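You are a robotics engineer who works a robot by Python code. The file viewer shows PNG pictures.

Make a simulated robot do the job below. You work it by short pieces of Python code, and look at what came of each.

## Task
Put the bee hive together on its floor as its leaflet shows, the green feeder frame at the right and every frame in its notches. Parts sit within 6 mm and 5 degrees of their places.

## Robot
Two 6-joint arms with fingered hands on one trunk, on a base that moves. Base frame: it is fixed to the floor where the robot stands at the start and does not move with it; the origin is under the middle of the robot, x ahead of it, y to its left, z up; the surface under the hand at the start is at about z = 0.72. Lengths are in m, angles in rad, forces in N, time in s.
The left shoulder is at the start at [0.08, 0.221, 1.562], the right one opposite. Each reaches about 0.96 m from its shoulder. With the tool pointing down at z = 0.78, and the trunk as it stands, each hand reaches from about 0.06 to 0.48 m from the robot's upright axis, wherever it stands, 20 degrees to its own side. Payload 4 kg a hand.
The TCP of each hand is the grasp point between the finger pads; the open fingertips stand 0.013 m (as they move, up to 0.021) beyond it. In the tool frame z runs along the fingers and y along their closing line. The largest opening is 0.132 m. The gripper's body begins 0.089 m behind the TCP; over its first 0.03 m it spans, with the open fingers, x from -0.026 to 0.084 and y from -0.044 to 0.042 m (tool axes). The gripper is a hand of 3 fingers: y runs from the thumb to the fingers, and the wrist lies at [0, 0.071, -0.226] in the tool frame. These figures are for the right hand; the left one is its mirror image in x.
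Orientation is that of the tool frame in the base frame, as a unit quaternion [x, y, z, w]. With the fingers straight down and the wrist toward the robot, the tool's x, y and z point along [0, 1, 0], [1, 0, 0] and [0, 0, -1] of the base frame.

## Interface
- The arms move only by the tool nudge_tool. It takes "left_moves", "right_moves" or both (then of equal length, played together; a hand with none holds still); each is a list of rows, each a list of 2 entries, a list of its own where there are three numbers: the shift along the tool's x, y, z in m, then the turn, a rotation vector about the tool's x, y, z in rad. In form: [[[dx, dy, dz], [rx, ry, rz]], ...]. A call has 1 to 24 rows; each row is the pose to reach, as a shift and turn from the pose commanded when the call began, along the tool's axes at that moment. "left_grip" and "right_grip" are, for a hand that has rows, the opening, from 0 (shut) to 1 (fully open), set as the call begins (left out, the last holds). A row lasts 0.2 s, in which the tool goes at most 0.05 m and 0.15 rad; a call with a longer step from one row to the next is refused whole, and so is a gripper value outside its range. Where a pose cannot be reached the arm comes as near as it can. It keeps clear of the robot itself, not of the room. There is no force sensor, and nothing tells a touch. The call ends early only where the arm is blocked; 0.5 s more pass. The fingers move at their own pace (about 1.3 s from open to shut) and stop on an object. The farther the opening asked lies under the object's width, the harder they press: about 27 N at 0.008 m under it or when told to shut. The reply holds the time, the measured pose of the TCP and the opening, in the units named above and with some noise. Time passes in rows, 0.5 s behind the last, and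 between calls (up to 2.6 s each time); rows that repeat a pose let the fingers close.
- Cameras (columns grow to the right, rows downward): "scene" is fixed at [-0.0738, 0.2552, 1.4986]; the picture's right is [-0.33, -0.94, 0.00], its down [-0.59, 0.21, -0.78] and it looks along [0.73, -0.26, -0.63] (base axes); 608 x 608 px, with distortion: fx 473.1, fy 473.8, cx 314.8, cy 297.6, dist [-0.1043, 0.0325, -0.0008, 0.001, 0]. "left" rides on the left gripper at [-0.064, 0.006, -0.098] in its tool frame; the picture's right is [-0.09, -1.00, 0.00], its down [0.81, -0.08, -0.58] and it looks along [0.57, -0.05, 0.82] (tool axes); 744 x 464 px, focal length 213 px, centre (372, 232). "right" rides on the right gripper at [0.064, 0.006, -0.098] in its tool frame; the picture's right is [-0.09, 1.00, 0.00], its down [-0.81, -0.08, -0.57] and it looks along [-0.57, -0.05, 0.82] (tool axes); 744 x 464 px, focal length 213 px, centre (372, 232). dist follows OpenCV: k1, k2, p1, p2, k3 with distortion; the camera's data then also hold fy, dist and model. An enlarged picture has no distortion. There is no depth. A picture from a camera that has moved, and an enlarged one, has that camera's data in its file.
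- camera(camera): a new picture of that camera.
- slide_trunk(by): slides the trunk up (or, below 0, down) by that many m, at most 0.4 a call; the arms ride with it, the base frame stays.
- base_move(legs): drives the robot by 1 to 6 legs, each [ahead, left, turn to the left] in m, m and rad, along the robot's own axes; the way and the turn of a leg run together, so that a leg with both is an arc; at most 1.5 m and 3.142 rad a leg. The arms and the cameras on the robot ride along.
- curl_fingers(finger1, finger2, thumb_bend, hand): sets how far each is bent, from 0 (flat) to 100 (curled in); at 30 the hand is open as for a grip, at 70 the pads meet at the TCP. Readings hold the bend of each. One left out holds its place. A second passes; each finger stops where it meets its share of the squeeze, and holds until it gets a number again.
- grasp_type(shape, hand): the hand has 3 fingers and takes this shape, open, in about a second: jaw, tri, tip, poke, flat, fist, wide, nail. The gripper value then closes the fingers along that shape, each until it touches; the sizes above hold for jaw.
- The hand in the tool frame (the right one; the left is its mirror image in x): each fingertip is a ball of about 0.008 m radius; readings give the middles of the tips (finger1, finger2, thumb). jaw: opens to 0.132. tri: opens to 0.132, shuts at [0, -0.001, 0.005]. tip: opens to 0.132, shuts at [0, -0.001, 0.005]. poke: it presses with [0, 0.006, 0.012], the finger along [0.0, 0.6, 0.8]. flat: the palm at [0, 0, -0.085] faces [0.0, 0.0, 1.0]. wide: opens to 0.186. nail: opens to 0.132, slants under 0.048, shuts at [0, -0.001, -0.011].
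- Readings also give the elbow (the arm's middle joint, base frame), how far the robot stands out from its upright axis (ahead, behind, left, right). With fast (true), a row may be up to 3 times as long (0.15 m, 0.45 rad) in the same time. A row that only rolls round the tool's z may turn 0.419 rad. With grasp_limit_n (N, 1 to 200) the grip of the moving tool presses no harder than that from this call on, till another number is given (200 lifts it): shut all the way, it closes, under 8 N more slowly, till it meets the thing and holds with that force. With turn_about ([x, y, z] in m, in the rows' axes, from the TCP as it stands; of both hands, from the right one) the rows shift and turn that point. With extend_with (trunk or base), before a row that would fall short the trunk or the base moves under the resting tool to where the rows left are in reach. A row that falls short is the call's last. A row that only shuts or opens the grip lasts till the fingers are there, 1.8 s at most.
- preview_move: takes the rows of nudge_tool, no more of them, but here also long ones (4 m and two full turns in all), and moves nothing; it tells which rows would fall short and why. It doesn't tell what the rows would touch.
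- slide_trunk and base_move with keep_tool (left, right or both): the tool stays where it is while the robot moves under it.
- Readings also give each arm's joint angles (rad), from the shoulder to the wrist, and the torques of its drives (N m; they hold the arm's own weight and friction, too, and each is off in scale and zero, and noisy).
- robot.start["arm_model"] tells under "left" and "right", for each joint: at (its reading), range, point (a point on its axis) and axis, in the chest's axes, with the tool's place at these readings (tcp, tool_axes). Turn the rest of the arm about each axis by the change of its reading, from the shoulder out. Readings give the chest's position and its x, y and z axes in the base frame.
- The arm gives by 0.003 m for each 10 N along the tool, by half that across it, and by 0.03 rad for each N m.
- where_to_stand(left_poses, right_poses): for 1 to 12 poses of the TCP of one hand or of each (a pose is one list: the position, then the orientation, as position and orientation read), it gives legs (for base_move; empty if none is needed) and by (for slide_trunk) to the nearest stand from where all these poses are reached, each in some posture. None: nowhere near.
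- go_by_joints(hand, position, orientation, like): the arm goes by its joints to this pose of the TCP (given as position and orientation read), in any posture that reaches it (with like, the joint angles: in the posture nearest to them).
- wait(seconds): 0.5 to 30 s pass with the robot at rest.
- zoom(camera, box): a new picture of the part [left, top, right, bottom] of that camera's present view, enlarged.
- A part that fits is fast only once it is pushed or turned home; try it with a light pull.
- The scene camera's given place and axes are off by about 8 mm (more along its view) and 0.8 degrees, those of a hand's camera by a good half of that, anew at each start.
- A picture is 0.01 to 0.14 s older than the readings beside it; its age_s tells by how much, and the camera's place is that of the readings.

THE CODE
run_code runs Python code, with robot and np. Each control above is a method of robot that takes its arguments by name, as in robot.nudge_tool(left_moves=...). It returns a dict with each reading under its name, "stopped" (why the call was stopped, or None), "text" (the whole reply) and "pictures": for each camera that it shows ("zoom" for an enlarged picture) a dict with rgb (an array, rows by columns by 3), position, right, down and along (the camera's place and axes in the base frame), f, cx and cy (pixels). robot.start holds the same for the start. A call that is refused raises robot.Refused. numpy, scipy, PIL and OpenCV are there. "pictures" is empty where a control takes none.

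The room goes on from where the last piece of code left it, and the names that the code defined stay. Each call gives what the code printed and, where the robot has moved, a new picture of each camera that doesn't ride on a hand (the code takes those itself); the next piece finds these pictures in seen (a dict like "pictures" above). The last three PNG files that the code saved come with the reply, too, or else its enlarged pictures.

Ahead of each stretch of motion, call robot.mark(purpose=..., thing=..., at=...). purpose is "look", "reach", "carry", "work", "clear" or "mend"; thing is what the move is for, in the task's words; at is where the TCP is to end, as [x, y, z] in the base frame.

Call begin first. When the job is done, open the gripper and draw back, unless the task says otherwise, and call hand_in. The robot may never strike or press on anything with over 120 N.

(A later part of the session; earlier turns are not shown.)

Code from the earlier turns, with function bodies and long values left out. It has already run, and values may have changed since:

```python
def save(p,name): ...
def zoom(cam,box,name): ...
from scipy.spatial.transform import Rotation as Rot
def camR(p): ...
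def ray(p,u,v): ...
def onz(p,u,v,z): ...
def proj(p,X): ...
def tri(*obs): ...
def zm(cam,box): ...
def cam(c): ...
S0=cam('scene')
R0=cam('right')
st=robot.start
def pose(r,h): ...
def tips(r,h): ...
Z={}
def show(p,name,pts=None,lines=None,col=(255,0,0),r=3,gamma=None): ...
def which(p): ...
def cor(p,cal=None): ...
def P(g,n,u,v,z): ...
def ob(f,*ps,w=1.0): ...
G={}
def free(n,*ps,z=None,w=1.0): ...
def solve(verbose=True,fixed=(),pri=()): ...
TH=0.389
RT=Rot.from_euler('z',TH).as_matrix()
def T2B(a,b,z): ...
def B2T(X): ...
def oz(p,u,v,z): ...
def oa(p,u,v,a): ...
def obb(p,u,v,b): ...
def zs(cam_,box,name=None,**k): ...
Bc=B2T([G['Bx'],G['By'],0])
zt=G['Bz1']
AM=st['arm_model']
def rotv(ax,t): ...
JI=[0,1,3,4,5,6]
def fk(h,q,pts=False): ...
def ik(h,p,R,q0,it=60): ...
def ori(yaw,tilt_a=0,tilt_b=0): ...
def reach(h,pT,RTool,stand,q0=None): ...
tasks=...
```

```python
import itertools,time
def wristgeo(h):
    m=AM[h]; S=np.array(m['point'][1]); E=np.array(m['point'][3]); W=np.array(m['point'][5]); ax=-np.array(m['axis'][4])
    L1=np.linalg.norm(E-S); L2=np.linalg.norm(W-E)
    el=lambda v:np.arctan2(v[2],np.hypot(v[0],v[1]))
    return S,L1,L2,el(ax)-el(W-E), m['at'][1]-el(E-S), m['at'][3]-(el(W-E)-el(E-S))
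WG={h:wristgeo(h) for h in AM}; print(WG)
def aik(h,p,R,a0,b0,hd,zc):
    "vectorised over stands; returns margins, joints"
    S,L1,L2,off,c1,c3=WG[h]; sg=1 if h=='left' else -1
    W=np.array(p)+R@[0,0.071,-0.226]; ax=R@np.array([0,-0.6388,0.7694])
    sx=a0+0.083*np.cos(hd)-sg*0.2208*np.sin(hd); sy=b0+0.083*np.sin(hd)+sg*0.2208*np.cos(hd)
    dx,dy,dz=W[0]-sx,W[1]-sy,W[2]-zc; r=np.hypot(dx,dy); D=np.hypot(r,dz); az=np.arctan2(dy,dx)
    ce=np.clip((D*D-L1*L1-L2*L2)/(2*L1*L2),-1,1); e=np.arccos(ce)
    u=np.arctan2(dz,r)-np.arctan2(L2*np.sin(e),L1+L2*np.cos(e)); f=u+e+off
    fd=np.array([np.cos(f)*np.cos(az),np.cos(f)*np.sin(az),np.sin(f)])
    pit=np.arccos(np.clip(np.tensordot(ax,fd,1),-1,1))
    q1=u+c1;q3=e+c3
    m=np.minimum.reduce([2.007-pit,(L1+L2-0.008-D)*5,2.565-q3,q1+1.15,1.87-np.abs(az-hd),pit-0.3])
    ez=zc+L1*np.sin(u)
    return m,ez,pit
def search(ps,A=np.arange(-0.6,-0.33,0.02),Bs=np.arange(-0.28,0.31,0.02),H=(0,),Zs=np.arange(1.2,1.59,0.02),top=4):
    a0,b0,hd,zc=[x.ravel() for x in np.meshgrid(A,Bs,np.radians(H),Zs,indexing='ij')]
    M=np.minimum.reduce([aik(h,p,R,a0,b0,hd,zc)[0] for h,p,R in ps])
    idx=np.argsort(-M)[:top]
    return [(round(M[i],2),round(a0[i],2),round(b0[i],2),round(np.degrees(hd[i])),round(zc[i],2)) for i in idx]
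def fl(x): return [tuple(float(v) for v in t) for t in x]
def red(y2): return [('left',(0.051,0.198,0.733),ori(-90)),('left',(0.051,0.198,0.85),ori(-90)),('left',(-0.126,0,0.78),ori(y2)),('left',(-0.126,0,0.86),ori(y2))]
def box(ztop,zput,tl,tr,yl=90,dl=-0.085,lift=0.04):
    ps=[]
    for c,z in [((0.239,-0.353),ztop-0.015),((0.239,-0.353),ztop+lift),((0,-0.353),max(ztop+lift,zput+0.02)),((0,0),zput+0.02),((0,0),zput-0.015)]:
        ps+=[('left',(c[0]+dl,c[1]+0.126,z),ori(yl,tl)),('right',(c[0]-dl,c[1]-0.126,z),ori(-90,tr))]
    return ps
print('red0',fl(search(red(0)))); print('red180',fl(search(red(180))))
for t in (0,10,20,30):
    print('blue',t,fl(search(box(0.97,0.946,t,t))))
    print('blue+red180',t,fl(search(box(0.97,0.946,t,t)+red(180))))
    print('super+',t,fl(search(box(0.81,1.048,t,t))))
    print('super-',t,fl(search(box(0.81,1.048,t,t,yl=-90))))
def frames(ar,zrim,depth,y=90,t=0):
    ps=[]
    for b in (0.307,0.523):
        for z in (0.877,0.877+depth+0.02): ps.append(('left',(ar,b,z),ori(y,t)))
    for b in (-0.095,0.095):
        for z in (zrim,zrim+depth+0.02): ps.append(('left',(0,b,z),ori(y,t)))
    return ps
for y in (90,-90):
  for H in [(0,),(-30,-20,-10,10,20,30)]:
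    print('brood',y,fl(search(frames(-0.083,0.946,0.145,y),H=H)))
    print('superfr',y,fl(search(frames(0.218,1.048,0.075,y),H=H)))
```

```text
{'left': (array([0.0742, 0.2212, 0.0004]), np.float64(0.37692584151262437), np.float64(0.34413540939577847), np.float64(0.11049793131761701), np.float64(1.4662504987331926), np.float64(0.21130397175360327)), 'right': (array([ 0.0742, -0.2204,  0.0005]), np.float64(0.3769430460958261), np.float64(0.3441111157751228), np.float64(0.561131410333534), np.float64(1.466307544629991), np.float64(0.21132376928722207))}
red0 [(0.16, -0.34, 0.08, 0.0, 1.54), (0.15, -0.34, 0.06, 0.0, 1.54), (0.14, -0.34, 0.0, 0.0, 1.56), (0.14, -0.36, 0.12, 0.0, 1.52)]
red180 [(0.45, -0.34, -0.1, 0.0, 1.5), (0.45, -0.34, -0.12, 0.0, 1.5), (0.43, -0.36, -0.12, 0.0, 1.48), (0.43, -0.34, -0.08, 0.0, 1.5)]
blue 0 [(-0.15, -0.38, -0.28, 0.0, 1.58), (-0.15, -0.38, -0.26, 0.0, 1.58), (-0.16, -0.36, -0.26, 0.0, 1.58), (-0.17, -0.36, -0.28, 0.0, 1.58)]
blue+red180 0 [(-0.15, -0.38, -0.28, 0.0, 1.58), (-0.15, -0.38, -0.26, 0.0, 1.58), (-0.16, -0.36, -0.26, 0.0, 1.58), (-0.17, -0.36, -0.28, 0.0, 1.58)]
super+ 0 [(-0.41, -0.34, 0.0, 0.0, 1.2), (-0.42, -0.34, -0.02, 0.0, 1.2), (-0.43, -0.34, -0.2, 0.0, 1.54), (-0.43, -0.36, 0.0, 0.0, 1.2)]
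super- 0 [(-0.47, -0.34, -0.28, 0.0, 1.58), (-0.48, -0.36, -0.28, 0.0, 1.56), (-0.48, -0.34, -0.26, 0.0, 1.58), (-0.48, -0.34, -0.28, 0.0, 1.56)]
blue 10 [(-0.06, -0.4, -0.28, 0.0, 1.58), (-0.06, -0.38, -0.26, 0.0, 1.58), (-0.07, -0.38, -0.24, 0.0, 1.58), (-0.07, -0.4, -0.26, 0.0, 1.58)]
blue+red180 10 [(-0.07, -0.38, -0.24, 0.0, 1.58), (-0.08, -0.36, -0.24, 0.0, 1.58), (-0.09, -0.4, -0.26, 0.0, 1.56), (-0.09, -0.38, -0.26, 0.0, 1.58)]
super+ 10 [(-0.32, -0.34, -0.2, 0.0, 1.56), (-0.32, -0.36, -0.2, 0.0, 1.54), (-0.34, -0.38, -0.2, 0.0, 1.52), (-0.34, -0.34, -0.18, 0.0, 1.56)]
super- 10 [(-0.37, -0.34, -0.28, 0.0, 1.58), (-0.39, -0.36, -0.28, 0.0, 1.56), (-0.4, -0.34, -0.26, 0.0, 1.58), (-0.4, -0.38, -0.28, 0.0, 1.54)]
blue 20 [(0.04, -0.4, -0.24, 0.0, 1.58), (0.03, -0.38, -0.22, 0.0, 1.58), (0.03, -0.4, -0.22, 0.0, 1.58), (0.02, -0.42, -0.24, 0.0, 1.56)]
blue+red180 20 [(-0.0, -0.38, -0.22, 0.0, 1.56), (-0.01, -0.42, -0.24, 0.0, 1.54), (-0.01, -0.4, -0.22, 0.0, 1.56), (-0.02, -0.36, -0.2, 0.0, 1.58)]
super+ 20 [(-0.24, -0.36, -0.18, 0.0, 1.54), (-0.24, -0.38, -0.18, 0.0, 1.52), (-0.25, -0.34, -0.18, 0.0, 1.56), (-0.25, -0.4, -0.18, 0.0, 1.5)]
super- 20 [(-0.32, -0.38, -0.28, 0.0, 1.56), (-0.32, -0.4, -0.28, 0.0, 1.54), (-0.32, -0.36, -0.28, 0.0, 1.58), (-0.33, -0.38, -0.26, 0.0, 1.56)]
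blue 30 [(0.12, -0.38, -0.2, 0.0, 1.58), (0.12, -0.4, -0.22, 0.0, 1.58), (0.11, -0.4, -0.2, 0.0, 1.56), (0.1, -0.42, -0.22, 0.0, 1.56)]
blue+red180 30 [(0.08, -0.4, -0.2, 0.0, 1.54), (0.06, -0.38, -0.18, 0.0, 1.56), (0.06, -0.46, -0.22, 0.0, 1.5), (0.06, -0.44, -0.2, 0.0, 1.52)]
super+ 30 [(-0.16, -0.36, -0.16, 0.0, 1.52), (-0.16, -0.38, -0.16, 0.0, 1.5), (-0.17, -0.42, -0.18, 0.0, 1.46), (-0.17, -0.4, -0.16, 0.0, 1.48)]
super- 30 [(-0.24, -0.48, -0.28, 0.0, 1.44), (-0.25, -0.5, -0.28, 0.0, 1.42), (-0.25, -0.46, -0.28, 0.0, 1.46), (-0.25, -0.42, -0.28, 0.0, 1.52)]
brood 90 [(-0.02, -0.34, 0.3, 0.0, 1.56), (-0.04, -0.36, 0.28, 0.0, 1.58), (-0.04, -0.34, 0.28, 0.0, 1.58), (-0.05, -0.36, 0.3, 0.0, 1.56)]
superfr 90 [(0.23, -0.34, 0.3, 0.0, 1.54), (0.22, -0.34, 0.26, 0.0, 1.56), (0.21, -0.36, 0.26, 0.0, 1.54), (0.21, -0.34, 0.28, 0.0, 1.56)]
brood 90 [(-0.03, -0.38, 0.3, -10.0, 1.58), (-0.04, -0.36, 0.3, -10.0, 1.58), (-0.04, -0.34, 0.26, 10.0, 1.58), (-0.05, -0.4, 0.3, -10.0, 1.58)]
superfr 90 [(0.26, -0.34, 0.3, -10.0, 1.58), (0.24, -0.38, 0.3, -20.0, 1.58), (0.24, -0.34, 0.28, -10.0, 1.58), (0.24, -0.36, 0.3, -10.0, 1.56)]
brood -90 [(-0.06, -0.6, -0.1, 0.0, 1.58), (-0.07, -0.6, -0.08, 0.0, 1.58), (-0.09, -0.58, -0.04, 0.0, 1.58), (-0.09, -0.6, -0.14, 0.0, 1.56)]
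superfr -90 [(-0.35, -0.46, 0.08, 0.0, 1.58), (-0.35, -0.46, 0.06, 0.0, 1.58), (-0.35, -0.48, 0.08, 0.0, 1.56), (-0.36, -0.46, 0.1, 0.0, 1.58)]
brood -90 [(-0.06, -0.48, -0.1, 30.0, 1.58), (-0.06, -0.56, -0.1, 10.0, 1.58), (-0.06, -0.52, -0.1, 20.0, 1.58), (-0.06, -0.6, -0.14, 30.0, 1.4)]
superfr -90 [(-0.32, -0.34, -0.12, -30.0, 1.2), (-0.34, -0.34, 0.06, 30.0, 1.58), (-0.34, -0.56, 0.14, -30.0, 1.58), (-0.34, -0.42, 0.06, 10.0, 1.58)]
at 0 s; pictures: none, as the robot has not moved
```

```python
WG['right']=(WG['right'][0],)+WG['left'][1:]
print(aik('right',st['right_position'],pose(st,'right')[1],np.array([-0.003]),np.array([0.]),np.array([0.]),np.array([1.5626])))
for t in (0,10,20,30):
    print('blue',t,fl(search(box(0.97,0.946,t,t),top=3)))
    print('blue+red180',t,fl(search(box(0.97,0.946,t,t)+red(180),top=3)))
    print('super+',t,fl(search(box(0.81,1.048,t,t),top=3)))
    print('super-',t,fl(search(box(0.81,1.048,t,t,yl=-90),top=3)))
    print('  super pick only +',fl(search(box(0.81,1.048,t,t)[:4],top=2)),'-',fl(search(box(0.81,1.048,t,t,yl=-90)[:4],top=2)))
    print('  super put only +',fl(search(box(0.81,1.048,t,t)[6:],top=2)),'-',fl(search(box(0.81,1.048,t,t,yl=-90)[6:],top=2)))
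for t in (0,5,10):
  for y in (90,-90):
    print('brood',t,y,fl(search(frames(-0.083,0.946,0.145,y,t),H=(-20,-10,0,10,20),top=3)))
    print('superfr',t,y,fl(search(frames(0.218,1.048,0.075,y,t),H=(-20,-10,0,10,20),top=3)))
```

```text
(array([0.015]), array([1.3013]), array([1.992]))
blue 0 [(-0.04, -0.34, -0.18, 0.0, 1.58), (-0.05, -0.34, -0.16, 0.0, 1.56), (-0.06, -0.34, -0.16, 0.0, 1.58)]
blue+red180 0 [(-0.04, -0.34, -0.18, 0.0, 1.58), (-0.05, -0.34, -0.16, 0.0, 1.56), (-0.06, -0.34, -0.16, 0.0, 1.58)]
super+ 0 [(-0.35, -0.34, -0.12, 0.0, 1.5), (-0.36, -0.36, -0.12, 0.0, 1.48), (-0.37, -0.34, -0.1, 0.0, 1.5)]
super- 0 [(-0.47, -0.34, -0.28, 0.0, 1.58), (-0.48, -0.36, -0.28, 0.0, 1.56), (-0.48, -0.34, -0.26, 0.0, 1.58)]
  super pick only + [(0.24, -0.34, -0.28, 0.0, 1.34), (0.22, -0.34, -0.26, 0.0, 1.34)] - [(-0.0, -0.34, -0.28, 0.0, 1.42), (-0.01, -0.34, -0.26, 0.0, 1.42)]
  super put only + [(0.27, -0.56, 0.06, 0.0, 1.58), (0.26, -0.56, 0.04, 0.0, 1.58)] - [(0.39, -0.44, -0.28, 0.0, 1.58), (0.38, -0.42, -0.28, 0.0, 1.58)]
blue 10 [(0.08, -0.34, -0.16, 0.0, 1.58), (0.06, -0.36, -0.16, 0.0, 1.56), (0.06, -0.34, -0.14, 0.0, 1.58)]
blue+red180 10 [(0.08, -0.34, -0.16, 0.0, 1.58), (0.06, -0.36, -0.16, 0.0, 1.56), (0.06, -0.34, -0.14, 0.0, 1.58)]
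super+ 10 [(-0.25, -0.34, -0.14, 0.0, 1.52), (-0.25, -0.34, -0.12, 0.0, 1.5), (-0.26, -0.36, -0.14, 0.0, 1.5)]
super- 10 [(-0.37, -0.34, -0.28, 0.0, 1.58), (-0.39, -0.36, -0.28, 0.0, 1.56), (-0.4, -0.34, -0.26, 0.0, 1.58)]
  super pick only + [(0.35, -0.34, -0.28, 0.0, 1.36), (0.34, -0.34, -0.26, 0.0, 1.36)] - [(0.12, -0.34, -0.28, 0.0, 1.44), (0.11, -0.34, -0.26, 0.0, 1.44)]
  super put only + [(0.39, -0.58, 0.04, 0.0, 1.58), (0.38, -0.58, 0.06, 0.0, 1.58)] - [(0.43, -0.5, -0.24, 0.0, 1.58), (0.43, -0.48, -0.28, 0.0, 1.58)]
blue 20 [(0.16, -0.34, -0.14, 0.0, 1.58), (0.14, -0.36, -0.14, 0.0, 1.56), (0.13, -0.36, -0.16, 0.0, 1.58)]
blue+red180 20 [(0.13, -0.36, -0.14, 0.0, 1.56), (0.12, -0.38, -0.14, 0.0, 1.54), (0.12, -0.36, -0.16, 0.0, 1.56)]
super+ 20 [(-0.15, -0.34, -0.12, 0.0, 1.5), (-0.16, -0.36, -0.12, 0.0, 1.48), (-0.17, -0.36, -0.14, 0.0, 1.5)]
super- 20 [(-0.32, -0.38, -0.28, 0.0, 1.56), (-0.32, -0.4, -0.28, 0.0, 1.54), (-0.32, -0.36, -0.28, 0.0, 1.58)]
  super pick only + [(0.46, -0.34, -0.28, 0.0, 1.36), (0.45, -0.36, -0.28, 0.0, 1.34)] - [(0.21, -0.34, -0.28, 0.0, 1.44), (0.2, -0.36, -0.28, 0.0, 1.42)]
  super put only + [(0.52, -0.58, 0.02, 0.0, 1.58), (0.51, -0.56, 0.02, 0.0, 1.58)] - [(0.46, -0.56, -0.2, 0.0, 1.56), (0.46, -0.54, -0.2, 0.0, 1.58)]
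blue 30 [(0.22, -0.38, -0.14, 0.0, 1.54), (0.21, -0.34, -0.12, 0.0, 1.58), (0.21, -0.4, -0.14, 0.0, 1.52)]
blue+red180 30 [(0.2, -0.4, -0.14, 0.0, 1.52), (0.19, -0.38, -0.14, 0.0, 1.52), (0.18, -0.42, -0.14, 0.0, 1.5)]
super+ 30 [(-0.08, -0.34, -0.1, 0.0, 1.5), (-0.09, -0.36, -0.12, 0.0, 1.48), (-0.09, -0.4, -0.14, 0.0, 1.46)]
super- 30 [(-0.24, -0.48, -0.28, 0.0, 1.44), (-0.25, -0.5, -0.28, 0.0, 1.42), (-0.25, -0.46, -0.28, 0.0, 1.46)]
  super pick only + [(0.55, -0.34, -0.26, 0.0, 1.36), (0.54, -0.36, -0.26, 0.0, 1.34)] - [(0.3, -0.34, -0.28, 0.0, 1.44), (0.29, -0.36, -0.28, 0.0, 1.42)]
  super put only + [(0.56, -0.58, 0.1, 0.0, 1.58), (0.55, -0.6, 0.02, 0.0, 1.58)] - [(0.51, -0.58, -0.12, 0.0, 1.58), (0.51, -0.58, -0.14, 0.0, 1.58)]
brood 0 90 [(-0.02, -0.34, 0.3, 0.0, 1.56), (-0.03, -0.38, 0.3, -10.0, 1.58), (-0.04, -0.36, 0.28, 0.0, 1.58)]
superfr 0 90 [(0.26, -0.34, 0.3, -10.0, 1.58), (0.24, -0.38, 0.3, -20.0, 1.58), (0.24, -0.34, 0.28, -10.0, 1.58)]
brood 0 -90 [(-0.06, -0.56, -0.1, 10.0, 1.58), (-0.06, -0.52, -0.1, 20.0, 1.58), (-0.06, -0.6, -0.1, 0.0, 1.58)]
superfr 0 -90 [(-0.34, -0.42, 0.06, 10.0, 1.58), (-0.34, -0.38, 0.06, 20.0, 1.58), (-0.34, -0.54, 0.14, -20.0, 1.58)]
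brood 5 90 [(0.02, -0.38, 0.3, -10.0, 1.58), (0.01, -0.34, 0.3, 0.0, 1.56), (0.01, -0.34, 0.28, 0.0, 1.58)]
superfr 5 90 [(0.32, -0.34, 0.3, -10.0, 1.58), (0.29, -0.38, 0.3, -20.0, 1.58), (0.29, -0.34, 0.28, -10.0, 1.58)]
brood 5 -90 [(-0.02, -0.58, -0.12, 20.0, 1.52), (-0.02, -0.56, -0.12, 20.0, 1.54), (-0.03, -0.6, -0.12, 10.0, 1.54)]
superfr 5 -90 [(-0.3, -0.54, 0.12, -20.0, 1.58), (-0.3, -0.44, 0.1, 10.0, 1.58), (-0.3, -0.4, 0.1, 20.0, 1.58)]
brood 10 90 [(0.06, -0.36, 0.3, 0.0, 1.54), (0.06, -0.34, 0.28, 0.0, 1.58), (0.05, -0.34, 0.3, 0.0, 1.54)]
superfr 10 90 [(0.37, -0.34, 0.3, -10.0, 1.58), (0.34, -0.36, 0.3, -10.0, 1.56), (0.34, -0.38, 0.3, -20.0, 1.58)]
brood 10 -90 [(0.02, -0.6, -0.12, 20.0, 1.5), (0.01, -0.58, -0.1, 10.0, 1.58), (0.01, -0.58, -0.12, 20.0, 1.52)]
superfr 10 -90 [(-0.25, -0.4, 0.08, 20.0, 1.58), (-0.25, -0.44, 0.08, 10.0, 1.58), (-0.25, -0.52, 0.12, -10.0, 1.58)]
at 0 s; pictures: none, as the robot has not moved
```

```python
def frs(ar,zrim,depth,pairs,t=0):
    ps=[]
    for b1,b2,need in pairs:
        zl=0.877+depth+0.012 if need else 0.95
        zh=zrim+depth+0.012
        ps+=[('left',(ar,b1,0.877),ori(90,t)),('left',(ar,b1,zl),ori(90,t)),('left',(ar*0.3,0.17,zh),ori(90,t)),('left',(0,b2,zh),ori(90,t)),('left',(0,b2,zrim),ori(90,t))]
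    return ps
pairs=[(0.307,-0.057,0),(0.35,-0.019,0),(0.393,0.019,0),(0.436,0.057,0),(0.523,0.095,1),(0.48,-0.095,0)]
for t in (0,5):
  for A in [np.arange(-0.6,-0.33,0.02),np.arange(-0.6,-0.41,0.02)]:
    print(t,fl(search(frs(-0.083,0.946,0.14,pairs,t),A=A,top=3)))
    print(t,'H',fl(search(frs(-0.083,0.946,0.14,pairs,t),A=A,H=(-30,-20,-10),top=3)))
    pr2=[(0.305,-0.095,0),(0.348,-0.057,0),(0.391,-0.019,0),(0.434,0.019,0),(0.477,0.057,0),(0.52,0.095,0)]
    print(t,'sup',fl(search(frs(0.218,1.048,0.07,pr2,t),A=A,H=(-20,-10,0),top=3)))
def flat(c,z0,z1,t,w=0.125):
    ps=[]
    for cc,z in [(c,z0),(c,z0+0.05),((c[0]/2,-0.28),z1+0.03),((0,0),z1+0.03),((0,0),z1)]:
        ps+=[('left',(cc[0],cc[1]+w,z),ori(90,t)),('right',(cc[0],cc[1]-w,z),ori(-90,t))]
    return ps
for t in (0,10,20):
    print('excl',t,fl(search(flat((-0.098,-0.387),0.83,0.955,t),top=2)))
    print('crown',t,fl(search(flat((-0.078,-0.353),0.812,1.065,t),top=2)))
    print('roof',t,fl(search(flat((-0.079,-0.39),0.775,1.10,t,0.16),top=2)))
```

```text
0 [(-0.01, -0.34, 0.28, 0.0, 1.58), (-0.02, -0.34, 0.3, 0.0, 1.56), (-0.03, -0.36, 0.3, 0.0, 1.54)]
0 H [(-0.01, -0.38, 0.3, -10.0, 1.58), (-0.01, -0.36, 0.3, -10.0, 1.58), (-0.03, -0.34, 0.3, -10.0, 1.58)]
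0 sup [(0.28, -0.34, 0.28, -10.0, 1.58), (0.28, -0.36, 0.3, -20.0, 1.58), (0.27, -0.34, 0.3, -10.0, 1.56)]
0 [(-0.06, -0.42, 0.24, 0.0, 1.58), (-0.06, -0.6, 0.06, 0.0, 1.58), (-0.06, -0.6, 0.04, 0.0, 1.58)]
0 H [(-0.03, -0.42, 0.3, -10.0, 1.56), (-0.04, -0.42, 0.28, -10.0, 1.58), (-0.04, -0.46, 0.3, -20.0, 1.58)]
0 sup [(0.25, -0.42, 0.3, -20.0, 1.54), (0.23, -0.42, 0.28, -20.0, 1.54), (0.22, -0.44, 0.3, -20.0, 1.52)]
5 [(0.03, -0.34, 0.28, 0.0, 1.58), (0.03, -0.36, 0.3, 0.0, 1.54), (0.02, -0.34, 0.3, 0.0, 1.54)]
5 H [(0.03, -0.36, 0.3, -10.0, 1.58), (0.02, -0.38, 0.3, -10.0, 1.58), (0.02, -0.4, 0.3, -10.0, 1.56)]
5 sup [(0.34, -0.34, 0.28, -10.0, 1.58), (0.33, -0.36, 0.3, -10.0, 1.56), (0.33, -0.34, 0.3, -10.0, 1.58)]
5 [(-0.01, -0.42, 0.26, 0.0, 1.56), (-0.01, -0.6, 0.06, 0.0, 1.58), (-0.01, -0.42, 0.24, 0.0, 1.58)]
5 H [(0.02, -0.42, 0.28, -10.0, 1.58), (0.01, -0.46, 0.3, -20.0, 1.58), (0.0, -0.42, 0.3, -10.0, 1.56)]
5 sup [(0.3, -0.42, 0.3, -20.0, 1.54), (0.27, -0.42, 0.28, -20.0, 1.54), (0.27, -0.42, 0.28, -10.0, 1.52)]
excl 0 [(0.18, -0.54, -0.18, 0.0, 1.58), (0.18, -0.56, -0.22, 0.0, 1.58)]
crown 0 [(0.0, -0.58, -0.18, 0.0, 1.58), (-0.01, -0.56, -0.16, 0.0, 1.58)]
roof 0 [(-0.11, -0.6, -0.28, 0.0, 1.58), (-0.12, -0.58, -0.22, 0.0, 1.58)]
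excl 10 [(0.28, -0.52, -0.16, 0.0, 1.58), (0.27, -0.54, -0.18, 0.0, 1.58)]
crown 10 [(0.09, -0.58, -0.18, 0.0, 1.58), (0.09, -0.56, -0.16, 0.0, 1.58)]
roof 10 [(-0.03, -0.6, -0.2, 0.0, 1.56), (-0.03, -0.58, -0.16, 0.0, 1.56)]
excl 20 [(0.35, -0.56, -0.16, 0.0, 1.54), (0.35, -0.58, -0.16, 0.0, 1.54)]
crown 20 [(0.19, -0.54, -0.16, 0.0, 1.58), (0.18, -0.58, -0.16, 0.0, 1.56)]
roof 20 [(0.06, -0.58, -0.18, 0.0, 1.56), (0.06, -0.56, -0.16, 0.0, 1.56)]
at 0 s; pictures: none, as the robot has not moved
```

```python
redp=[('left',(0.051,0.198,0.731),ori(-90)),('left',(0.051,0.198,0.98),ori(-90)),('left',(-0.126,0,0.777),ori(0)),('left',(-0.126,0,0.81),ori(0))]
for t in (20,25,30):
    print(t,fl(search(redp+box(0.97,0.946,t,t,dl=-0.089),top=4)))
def margins(ps,stand):
    for h,p,R in ps:
        m,ez,pit=aik(h,p,R,*[np.array([v]) for v in stand]); print(h,np.round(p,3),round(float(m[0]),2),'elbow z',round(float(ez[0]),2),'pitch',round(float(pit[0]),2))
margins(redp+box(0.97,0.946,25,25,dl=-0.089),(-0.37,-0.13,0,1.56))
```

```text
20 [(0.13, -0.36, -0.14, 0.0, 1.56), (0.12, -0.34, -0.14, 0.0, 1.56), (0.11, -0.36, -0.12, 0.0, 1.56), (0.11, -0.36, -0.16, 0.0, 1.56)]
25 [(0.14, -0.34, -0.12, 0.0, 1.56), (0.13, -0.36, -0.12, 0.0, 1.56), (0.13, -0.36, -0.1, 0.0, 1.56), (0.13, -0.34, -0.14, 0.0, 1.56)]
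30 [(0.17, -0.34, -0.12, 0.0, 1.56), (0.14, -0.34, -0.1, 0.0, 1.56), (0.13, -0.36, -0.1, 0.0, 1.56), (0.13, -0.36, -0.08, 0.0, 1.56)]
left [0.051 0.198 0.731] 0.1 elbow z 1.19 pitch 1.02
left [0.051 0.198 0.98 ] 0.37 elbow z 1.18 pitch 1.64
left [-0.126  0.     0.777] 0.23 elbow z 1.19 pitch 1.77
left [-0.126  0.     0.81 ] 0.13 elbow z 1.19 pitch 1.87
left [ 0.15  -0.227  0.955] 0.6 elbow z 1.19 pitch 0.9
right [ 0.328 -0.479  0.955] 0.14 elbow z 1.26 pitch 1.37
left [ 0.15  -0.227  1.01 ] 0.74 elbow z 1.19 pitch 1.04
right [ 0.328 -0.479  1.01 ] 0.29 elbow z 1.25 pitch 1.5
left [-0.089 -0.227  1.01 ] 0.51 elbow z 1.19 pitch 0.95
right [ 0.089 -0.479  1.01 ] 0.19 elbow z 1.18 pitch 1.82
left [-0.089  0.126  0.966] 0.26 elbow z 1.23 pitch 1.75
right [ 0.089 -0.126  0.966] 0.7 elbow z 1.18 pitch 1.0
left [-0.089  0.126  0.931] 0.32 elbow z 1.23 pitch 1.68
right [ 0.089 -0.126  0.931] 0.61 elbow z 1.18 pitch 0.91
at 0 s; pictures: none, as the robot has not moved
```

```python
LAST=dict(st); CMD={}
def upd(r):
    for k,v in r.items():
        if k not in('pictures','text'): LAST[k]=v
    return r
def cur(h):
    p,R=pose(LAST,h); return B2T(p),RT.T@R
def yawof(R): return np.degrees(np.arctan2(R[1,1],R[0,1]))
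def sync(hs=('left','right')):
    for h in hs: CMD[h]=cur(h)
sync()
def slerp(R0,R1,t): return R0@Rot.from_rotvec(t*Rot.from_matrix(R0.T@R1).as_rotvec()).as_matrix()
def lerp(A,B,t): return (A[0]+t*(B[0]-A[0]),slerp(A[1],B[1],t))
def dense(W,blend,N=16):
    "W: list of poses; blend[i]: (fraction in, fraction out) at inner point i"
    out=[W[0]]; segs=[0]; prev=W[0]
    for i in range(1,len(W)):
        if i<len(W)-1:
            fi,fo=blend[i-1]; A=lerp(W[i],W[i-1],fi); C=lerp(W[i],W[i+1],fo)
        else: A=W[i]; C=None
        for t in np.linspace(0,1,N+1)[1:]: out.append(lerp(prev,A,t)); segs.append(i-1)
        if C is not None:
            for t in np.linspace(0,1,N+1)[1:]: out.append(lerp(lerp(A,W[i],t),lerp(W[i],C,t),t)); segs.append(i-1 if t<0.5 else i)
            prev=C
    return out,segs
def plan(wp,rad=0.04,v=0.045,w=0.135,vend=0.25,vseg=None,acc=0.35):
    hs=list(wp); W={h:[CMD[h]]+[(np.array(p,float),R) for p,R in wp[h]] for h in hs}; n=len(W[hs[0]])
    L=[max(max(np.linalg.norm(W[h][i+1][0]-W[h][i][0]) for h in hs),1e-6) for i in range(n-1)]
    rads=rad if isinstance(rad,(list,tuple)) else [rad]*(n-2)
    bl=[(min(0.5,rads[i]/L[i]),min(0.5,rads[i]/L[i+1])) for i in range(n-2)]
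    D={};
    for h in hs: D[h],segs=dense(W[h],bl)
    m=len(segs)
    ds=np.array([max(max(np.linalg.norm(D[h][i+1][0]-D[h][i][0])/v,Rot.from_matrix(D[h][i][1].T@D[h][i+1][1]).magnitude()/w) for h in hs) for i in range(m-1)])+1e-9
    s=np.r_[0,np.cumsum(ds)]
    sf=np.linspace(0,s[-1],400); d=sf[1]
    vm=np.ones(400)
    if vseg is not None: vm=np.array([vseg[segs[min(m-1,np.searchsorted(s,x))]]/v for x in sf]).clip(0,1)
    vm[0]=min(vm[0],0.25); vm[-1]=min(vm[-1],vend*0.5)
    for i in range(1,400): vm[i]=min(vm[i],np.sqrt(vm[i-1]**2+2*acc*1.3*d))
    for i in range(398,-1,-1): vm[i]=min(vm[i],np.sqrt(vm[i+1]**2+2*acc*d))
    t=np.r_[0,np.cumsum(d/((vm[1:]+vm[:-1])/2))]; nr=max(1,int(np.ceil(t[-1])))
    ss=np.interp(np.linspace(0,t[-1],nr+1)[1:],t,sf); idx=np.interp(ss,s,np.arange(m))
    return {h:[lerp(D[h][min(int(x),m-2)],D[h][min(int(x),m-2)+1],x-min(int(x),m-2)) for x in idx] for h in hs}
def rows(h,ps):
    p0,R0_=CMD[h]
    return [[[float(x) for x in R0_.T@(p-p0)],[float(x) for x in Rot.from_matrix(R0_.T@R).as_rotvec()]] for p,R in ps]
def status():
    for h in ('left','right'):
        p,R=cur(h); e=Rot.from_matrix(R@CMD[h][1].T).as_rotvec()
        print(h,p,'yaw %.1f'%yawof(R),'w',LAST[h+'_width'],'err',p-CMD[h][0],np.round(e,3),'q',np.array(LAST[h+'_joint angles'])[JI])
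    x,y,t=LAST['robot x, y, heading']; print('base',B2T([x,y,0])[:2],round(np.degrees(t-TH),2),'chest z',LAST['chest position'][2],'t',LAST['time'])
def run(PP,preview=False,quiet=False,**kw):
    n=len(next(iter(PP.values())))
    if preview:
        r=robot.preview_move(**{h+'_moves':rows(h,PP[h][:24] if n<=24 else [PP[h][int(i)] for i in np.linspace(0,n-1,24)]) for h in PP}); print(n,'rows;',r['text']); return r
    k=int(np.ceil(n/24)); cuts=np.linspace(0,n,k+1).round().astype(int)
    for i in range(k):
        r=upd(robot.nudge_tool(**{h+'_moves':rows(h,PP[h][cuts[i]:cuts[i+1]]) for h in PP},**kw))
        if r['stopped']:
            print('STOPPED',r['stopped'],r['text']); sync(list(PP)); break
        for h in PP: CMD[h]=PP[h][cuts[i+1]-1]
    if not quiet: print(n,'rows'); status()
    return r
def mark(purpose,thing,at): robot.mark(purpose=purpose,thing=thing,at=[float(x) for x in T2B(*at)])
def standnow():
    x,y,t=LAST['robot x, y, heading']; return np.r_[B2T([x,y,0])[:2],t-TH]
def fromstand(p,R,S):
    "pose that, once the robot has driven to stand S, will be (p,R)"
    s=standnow(); Rd=rotv([0,0,1],s[2]-S[2])
    return Rd@(np.array(p)-[S[0],S[1],0])+[s[0],s[1],0],Rd@R
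def leg_to(S):
    s=standnow(); d=rotv([0,0,1],-s[2])@np.array([S[0]-s[0],S[1]-s[1],0]); th=S[2]-s[2]
    d=rotv([0,0,1],-th/2)@d/np.sinc(th/2/np.pi); return [float(d[0]),float(d[1]),float(th)]
S1=(-0.37,-0.13,0.0)
PP=plan({'left':[fromstand((0.051,0.198,0.95),ori(-90),S1)],'right':[fromstand((0.27,-0.478,1.08),ori(-90,25),S1)]})
print(PP['left'][-1][0],PP['right'][-1][0],leg_to(S1))
run(PP,preview=True);
print('post',oz(S0,105,522,0),oz(S0,128,505,0))
```

```text
[-0.1021  0.566   0.95  ] [-0.1544 -0.1426  1.08  ] [0.34931604845809916, -0.49672225130338904, 0.387]
14 rows; left hand would fall short: row 1, 2, 3, 4, 5, 6, 7, 8, 9, 10, 11, 12, 13, 14 (row 1: joint 5 at its end (1 is at the shoulder); short by 0.008 m and 0.052 rad; another posture of the arm reaches the last pose; with extend_with the robot looks for a place from which the rows are in reach)
right hand would fall short: row 1, 2, 3, 4, 5, 6, 7, 8, 9, 10, 11, 12, 13, 14 (row 1: joint 5 at its end (1 is at the shoulder); short by 0.004 m and 0.035 rad; another posture of the arm reaches the last pose; with extend_with the robot looks for a place from which the rows are in reach)
left fingertips at the last pose, as now bent (base frame): [[0.403, 0.254, 0.946], [0.427, 0.254, 0.946], [0.415, 0.403, 0.947]]
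right fingertips at the last pose, as now bent (base frame): [[0.649, -0.421, 1.082], [0.627, -0.421, 1.071], [0.638, -0.272, 1.078]]
post [0.3576 0.7574 0.    ] [0.3623 0.672  0.    ]
at 0 s; pictures: scene
```

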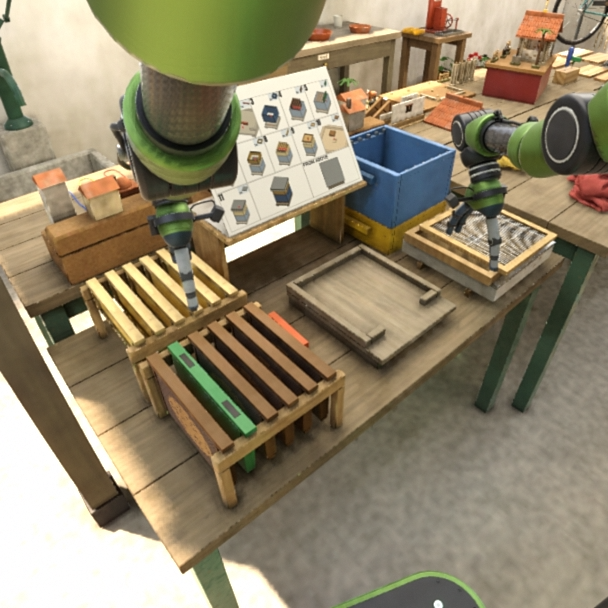

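```python
def chk(PP,stand=None,full=False):
    s=np.r_[standnow(),LAST['chest position'][2]] if stand is None else stand
    for h in PP:
        o=np.array([[float(x[0]) for x in aik(h,p,R,*[np.array([v]) for v in s])] for p,R in PP[h]])
        print(h,'min margin %.2f at row %d of %d; max pitch %.2f; min elbow z %.2f'%(o[:,0].min(),o[:,0].argmin()+1,len(o),o[:,2].max(),o[:,1].min()))
        if full: print(np.round(o[:,2],2))
chk(PP,full=True)
pl,Rl=CMD['left']; pr,Rr=CMD['right']
lean=lambda R,d: rotv(RT.T@[0,1,0],-np.radians(d))@R
EL=fromstand((0.051,0.198,0.95),ori(-90),S1); ER=fromstand((0.27,-0.478,1.08),ori(-90,25),S1)
PP=plan({'left':[(pl+[-0.01,0.01,0],lean(ori(-32),14)),EL],'right':[(pr+[0.005,0,0.015],lean(ori(-32),16)),ER]},rad=0.03)
PP={h:PP[h][1:] for h in PP}
chk(PP,full=True); run(PP,preview=True);
```

```text
left min margin -0.12 at row 4 of 14; max pitch 2.13; min elbow z 1.19
[2.03 2.09 2.12 2.13 2.12 2.09 2.04 1.98 1.92 1.84 1.75 1.66 1.6  1.57]
right min margin -0.10 at row 5 of 14; max pitch 2.11; min elbow z 1.22
[2.02 2.05 2.08 2.1  2.11 2.1  2.08 2.04 2.   1.94 1.87 1.8  1.75 1.73]
left min margin -0.05 at row 1 of 14; max pitch 2.06; min elbow z 1.19
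[2.06 2.05 2.05 2.04 2.03 2.   1.97 1.92 1.86 1.79 1.72 1.65 1.59 1.57]
right min margin -0.02 at row 5 of 14; max pitch 2.03; min elbow z 1.22
[2.03 2.02 2.02 2.03 2.03 2.02 2.01 1.98 1.94 1.9  1.84 1.79 1.75 1.73]
14 rows; left hand would fall short: row 1, 2, 3, 4, 5, 6, 7, 8, 9, 10, 11, 12, 13, 14 (row 1: joint 5 at its end (1 is at the shoulder); short by 0.008 m and 0.157 rad; another posture of the arm reaches the last pose; with extend_with the robot looks for a place from which the rows are in reach)
right hand would fall short: row 1, 2, 3, 4, 5, 6, 7, 8, 9, 10, 11, 12, 13, 14 (row 1: joint 5 at its end (1 is at the shoulder); short by 0.009 m and 0.157 rad; another posture of the arm reaches the last pose; with extend_with the robot looks for a place from which the rows are in reach)
left fingertips at the last pose, as now bent (base frame): [[0.403, 0.254, 0.946], [0.427, 0.254, 0.946], [0.415, 0.403, 0.947]]
right fingertips at the last pose, as now bent (base frame): [[0.649, -0.421, 1.082], [0.627, -0.421, 1.071], [0.638, -0.272, 1.078]]
at 0 s; pictures: scene
```

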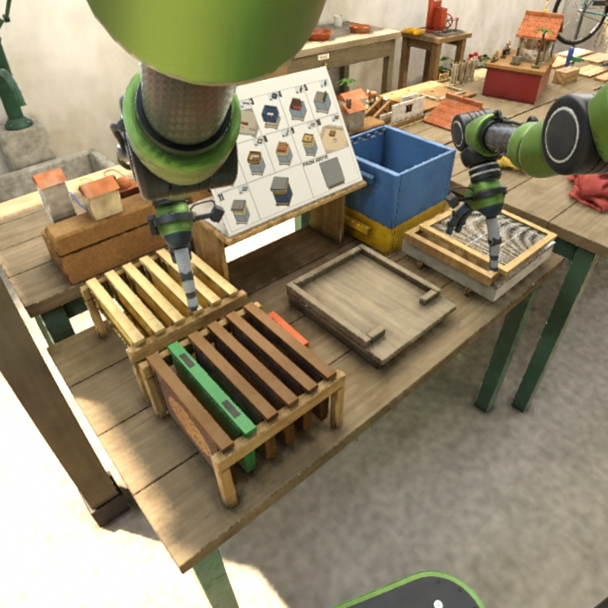

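```python
def chest():
    return B2T(LAST['chest position']),RT.T@np.array(LAST['chest axes']).T
def fkT(h,q):
    c,Rc=chest(); p,R=fk(h,q); return c+Rc@p,Rc@R
def ikT(h,p,R,q0=None):
    c,Rc=chest(); return ik(h,Rc.T@(np.array(p)-c),Rc.T@R,LAST[h+'_joint angles'] if q0 is None else q0,it=200)
def jplan(goal,n=None,lead=None):
    Q={h:(np.array(LAST[h+'_joint angles']),)+ikT(h,*goal[h]) for h in goal}
    for h in Q: print(h,Q[h][0][JI],'->',Q[h][1][JI],'ik err %.4f'%Q[h][2])
    for n in range(4,60):
        out={};ok=True
        for h,(q0,q1,e) in Q.items():
            p0,R0_=fkT(h,q0); dp=CMD[h][0]-p0; dR=Rot.from_matrix(CMD[h][1]@R0_.T).as_rotvec(); ps=[]
            for t in np.linspace(0,1,n+1)[1:]:
                s=0.55*(3*t*t-2*t**3)+0.45*t; q=q0+s*(q1-q0)
                if lead: q[5]+=lead*min(1,t*n/1.0)*(1-s)
                p,R=fkT(h,q); ps.append((p+dp*(1-s),Rot.from_rotvec(dR*(1-s)).as_matrix()@R))
            out[h]=ps; al=[CMD[h]]+ps
            for A,B in zip(al,al[1:]):
                if np.linalg.norm(A[0]-B[0])>0.047 or Rot.from_matrix(A[1].T@B[1]).magnitude()>0.142: ok=False
        if ok: return out
PP=jplan({'left':EL,'right':ER},lead=0.08)
chk(PP,full=True); run(PP,preview=True)
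for h in PP: print(np.array([p for p,R in PP[h]]))
```

```text
left [ 0.049  0.812  0.517 -0.035 -2.025 -0.052] -> [ 0.1053 -0.1145  1.7661 -0.6937 -1.5665 -1.7017] ik err 0.0000
right [ 0.202  0.675  0.667 -0.143 -2.023 -0.218] -> [ 0.406   0.3498  1.5094  0.8148 -1.7285  1.1925] ik err 0.0000
left min margin -0.01 at row 1 of 16; max pitch 1.89; min elbow z 1.19
[1.89 1.88 1.87 1.85 1.83 1.8  1.78 1.75 1.72 1.69 1.66 1.64 1.62 1.6  1.58 1.57]
right min margin 0.05 at row 1 of 16; max pitch 1.91; min elbow z 1.22
[1.91 1.9  1.9  1.88 1.87 1.86 1.84 1.83 1.81 1.8  1.78 1.77 1.75 1.74 1.73 1.73]
16 rows; every row is in reach
left fingertips at the last pose, as now bent (base frame): [[0.403, 0.254, 0.946], [0.427, 0.254, 0.946], [0.415, 0.403, 0.947]]
right fingertips at the last pose, as now bent (base frame): [[0.649, -0.421, 1.081], [0.627, -0.421, 1.071], [0.638, -0.272, 1.077]]
[[ 0.0852  0.4086  0.974 ]
 [ 0.0836  0.4111  0.9656]
 [ 0.0804  0.4146  0.9564]
 [ 0.075   0.4195  0.9471]
 [ 0.067   0.4258  0.9384]
 [ 0.0563  0.4338  0.9309]
 [ 0.0429  0.4437  0.925 ]
 [ 0.0272  0.4553  0.9209]
 [ 0.0096  0.4687  0.919 ]
 [-0.0091  0.4833  0.9193]
 [-0.0282  0.4989  0.9217]
 [-0.0468  0.5148  0.9259]
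 [-0.0641  0.5302  0.9316]
 [-0.0795  0.5444  0.938 ]
 [-0.0924  0.5566  0.9445]
 [-0.1021  0.566   0.95  ]]
[[-0.1765 -0.1301  0.9479]
 [-0.1713 -0.1343  0.9502]
 [-0.1657 -0.1393  0.9539]
 [-0.1601 -0.1446  0.9589]
 [-0.155  -0.1498  0.9655]
 [-0.1508 -0.1547  0.9736]
 [-0.1477 -0.1587  0.9831]
 [-0.1458 -0.1615  0.9937]
 [-0.145  -0.1629  1.0052]
 [-0.1452 -0.1628  1.0172]
 [-0.1461 -0.1611  1.0295]
 [-0.1475 -0.1583  1.0417]
 [-0.1493 -0.1545  1.0533]
 [-0.1512 -0.1503  1.0639]
 [-0.153  -0.1461  1.0729]
 [-0.1544 -0.1426  1.08  ]]
at 0 s; pictures: scene
```

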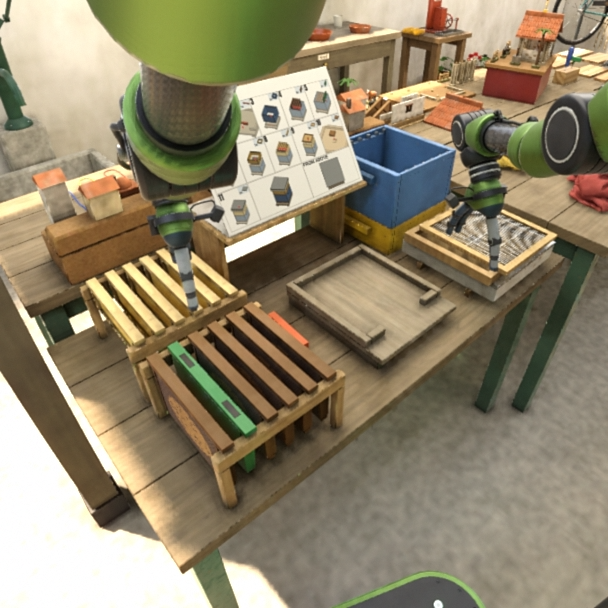

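```python
EL=fromstand((0.051,0.198,0.965),ori(-90),S1)
PP=jplan({'left':EL,'right':ER},lead=0.08)
n=len(PP['left']); PP['left']=[(p+[0,0,0.008*np.sin(np.pi*(i+1)/n)],R) for i,(p,R) in enumerate(PP['left'])]
r=run(PP,preview=True)
if 'every row' in r['text']:
    mark('reach','red entrance block',(0.051,0.198,0.731))
    r=run(PP,left_grip=0.33,right_grip=0.4)
    print(LAST['stands out'],LAST['left_fingertips'],LAST['left_bend'])
```

```text
left [ 0.049  0.812  0.517 -0.035 -2.025 -0.052] -> [ 0.1053 -0.1149  1.81   -0.694  -1.6    -1.7296] ik err 0.0000
right [ 0.202  0.675  0.667 -0.143 -2.023 -0.218] -> [ 0.406   0.3498  1.5094  0.8148 -1.7285  1.1925] ik err 0.0000
16 rows; every row is in reach
left fingertips at the last pose, as now bent (base frame): [[0.403, 0.254, 0.961], [0.427, 0.254, 0.961], [0.415, 0.403, 0.962]]
right fingertips at the last pose, as now bent (base frame): [[0.649, -0.421, 1.081], [0.627, -0.421, 1.071], [0.638, -0.272, 1.077]]
16 rows
left [-0.1028  0.5659  0.9663] yaw -112.1 w 0.0433 err [-0.0007 -0.0001  0.0013] [-0.002 -0.004  0.002] q [ 0.11  -0.127  1.829 -0.693 -1.597 -1.733]
right [-0.1557 -0.1416  1.0805] yaw -112.5 w 0.0537 err [-0.0013  0.0011  0.0005] [ 0.003 -0.    -0.005] q [ 0.405  0.34   1.534  0.817 -1.735  1.208]
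base [-0.6157  0.4212] -22.17 chest z 1.5629 t 4.5
[0.665, 0.29, 0.397, 0.481] [[-0.0118, 0.0296, 0.0054], [0.013, 0.0307, 0.0055], [-0.0006, -0.0312, 0.0038]] [57.0, 57.0, 57.0]
at 5 s; pictures: scene
```

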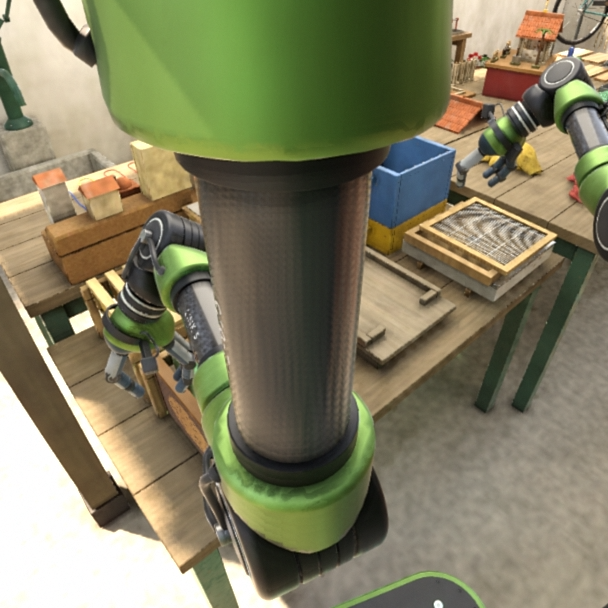

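```python
def snap(c,name=None,**k):
    p=cam(c); p['cam']=c
    if name: show(p,name,**k)
    return p
def rect(c,ha,hb,z,yaw=0):
    Rz=rotv([0,0,1],yaw); pts=[T2B(*(np.array([c[0],c[1],z])+Rz@[sa*ha,sb*hb,0])) for sa,sb in [(-1,-1),(-1,1),(1,1),(1,-1)]]
    return [(pts[i],pts[(i+1)%4]) for i in range(4)]
def over(p,name,lines=None,pts=None,**k):
    show(cor(p),name,lines=lines,pts=None if pts is None else [T2B(*x) for x in pts],**k)
Z['R1']=snap('right'); Z['L1']=snap('left')
over(Z['R1'],'z1.png',rect((0,0),.134,.134,.7864)+rect((0.239,-0.353),.134,.133,.97))
over(Z['L1'],'z2.png',sum([rect((-0.083,0.3075+0.0432*i),.125,.0107,.881) for i in range(6)],[]))
Z['t2']=zs('scene',[440,110,540,210]); over(Z['t2'],'z3.png',pts=[B2T(x) for x in tips(LAST,'right')])
ST1=dict(LAST)
```

```text
at 5 s; pictures: z1.png, z2.png, z3.png
```

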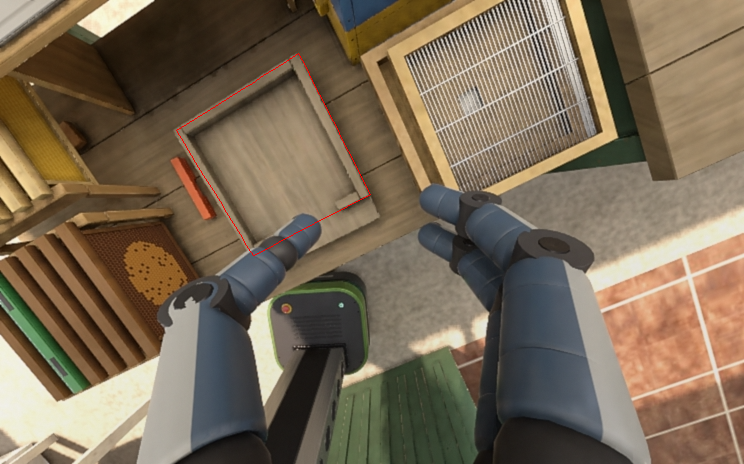

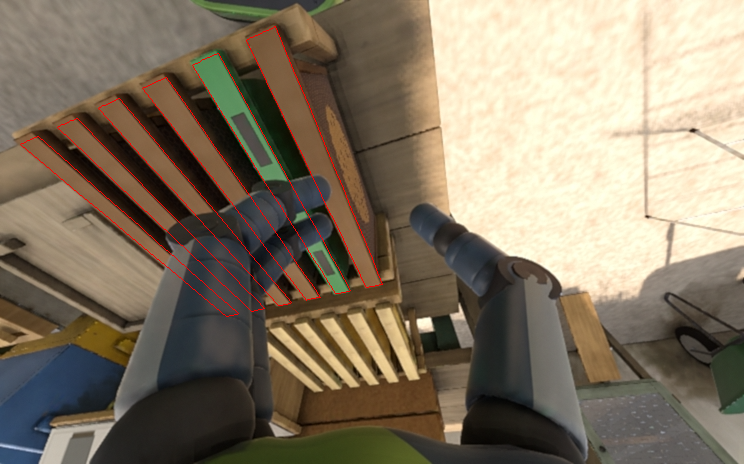

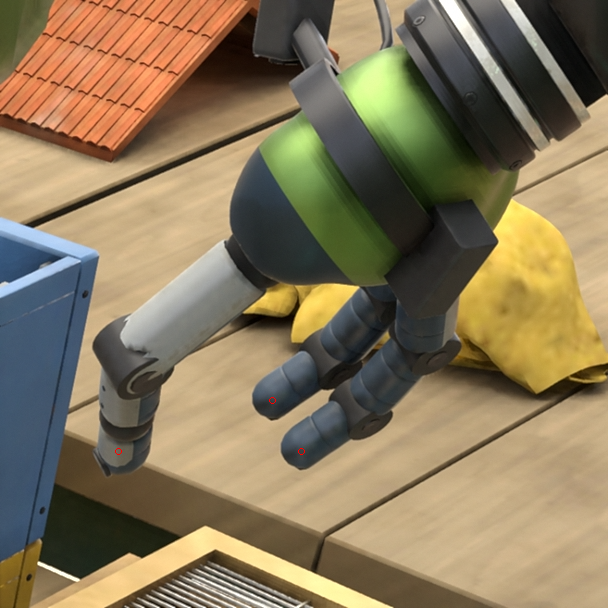

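```python
Z['Ra']=zs('right',[20,90,260,240],'z1.png',gamma=0.7)
Z['Rb']=zs('right',[230,20,470,230],'z2.png',gamma=0.8)
Z['Rc']=zs('right',[400,0,680,210],'z3.png')
```

```text
at 5 s; pictures: z1.png, z2.png, z3.png
```

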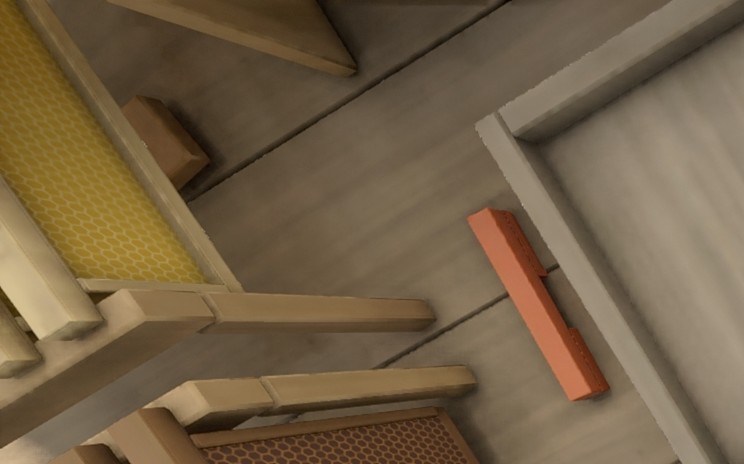

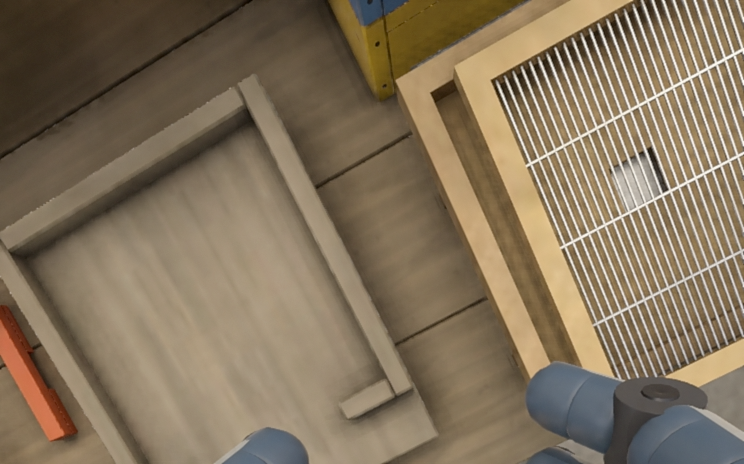

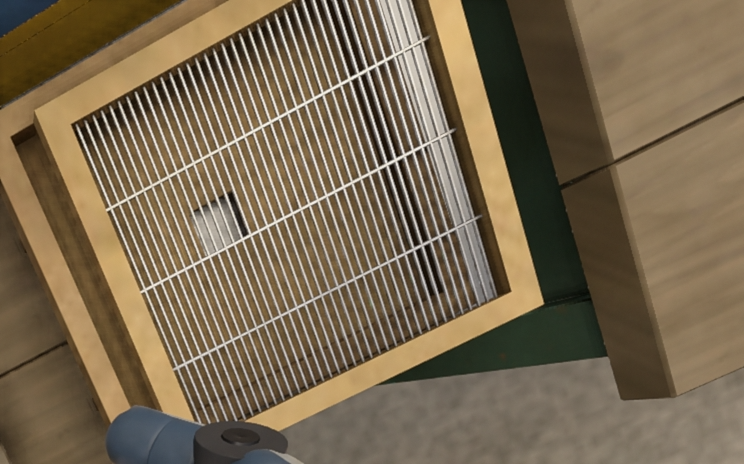

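```python
Z['La']=zs('left',[130,10,390,175],'z1.png')
Z['Lb']=zs('left',[240,230,480,400],'z2.png')
Z['s3']=zs('scene',[440,185,560,305],'z3.png')
```

```text
at 5 s; pictures: z1.png, z2.png, z3.png
```

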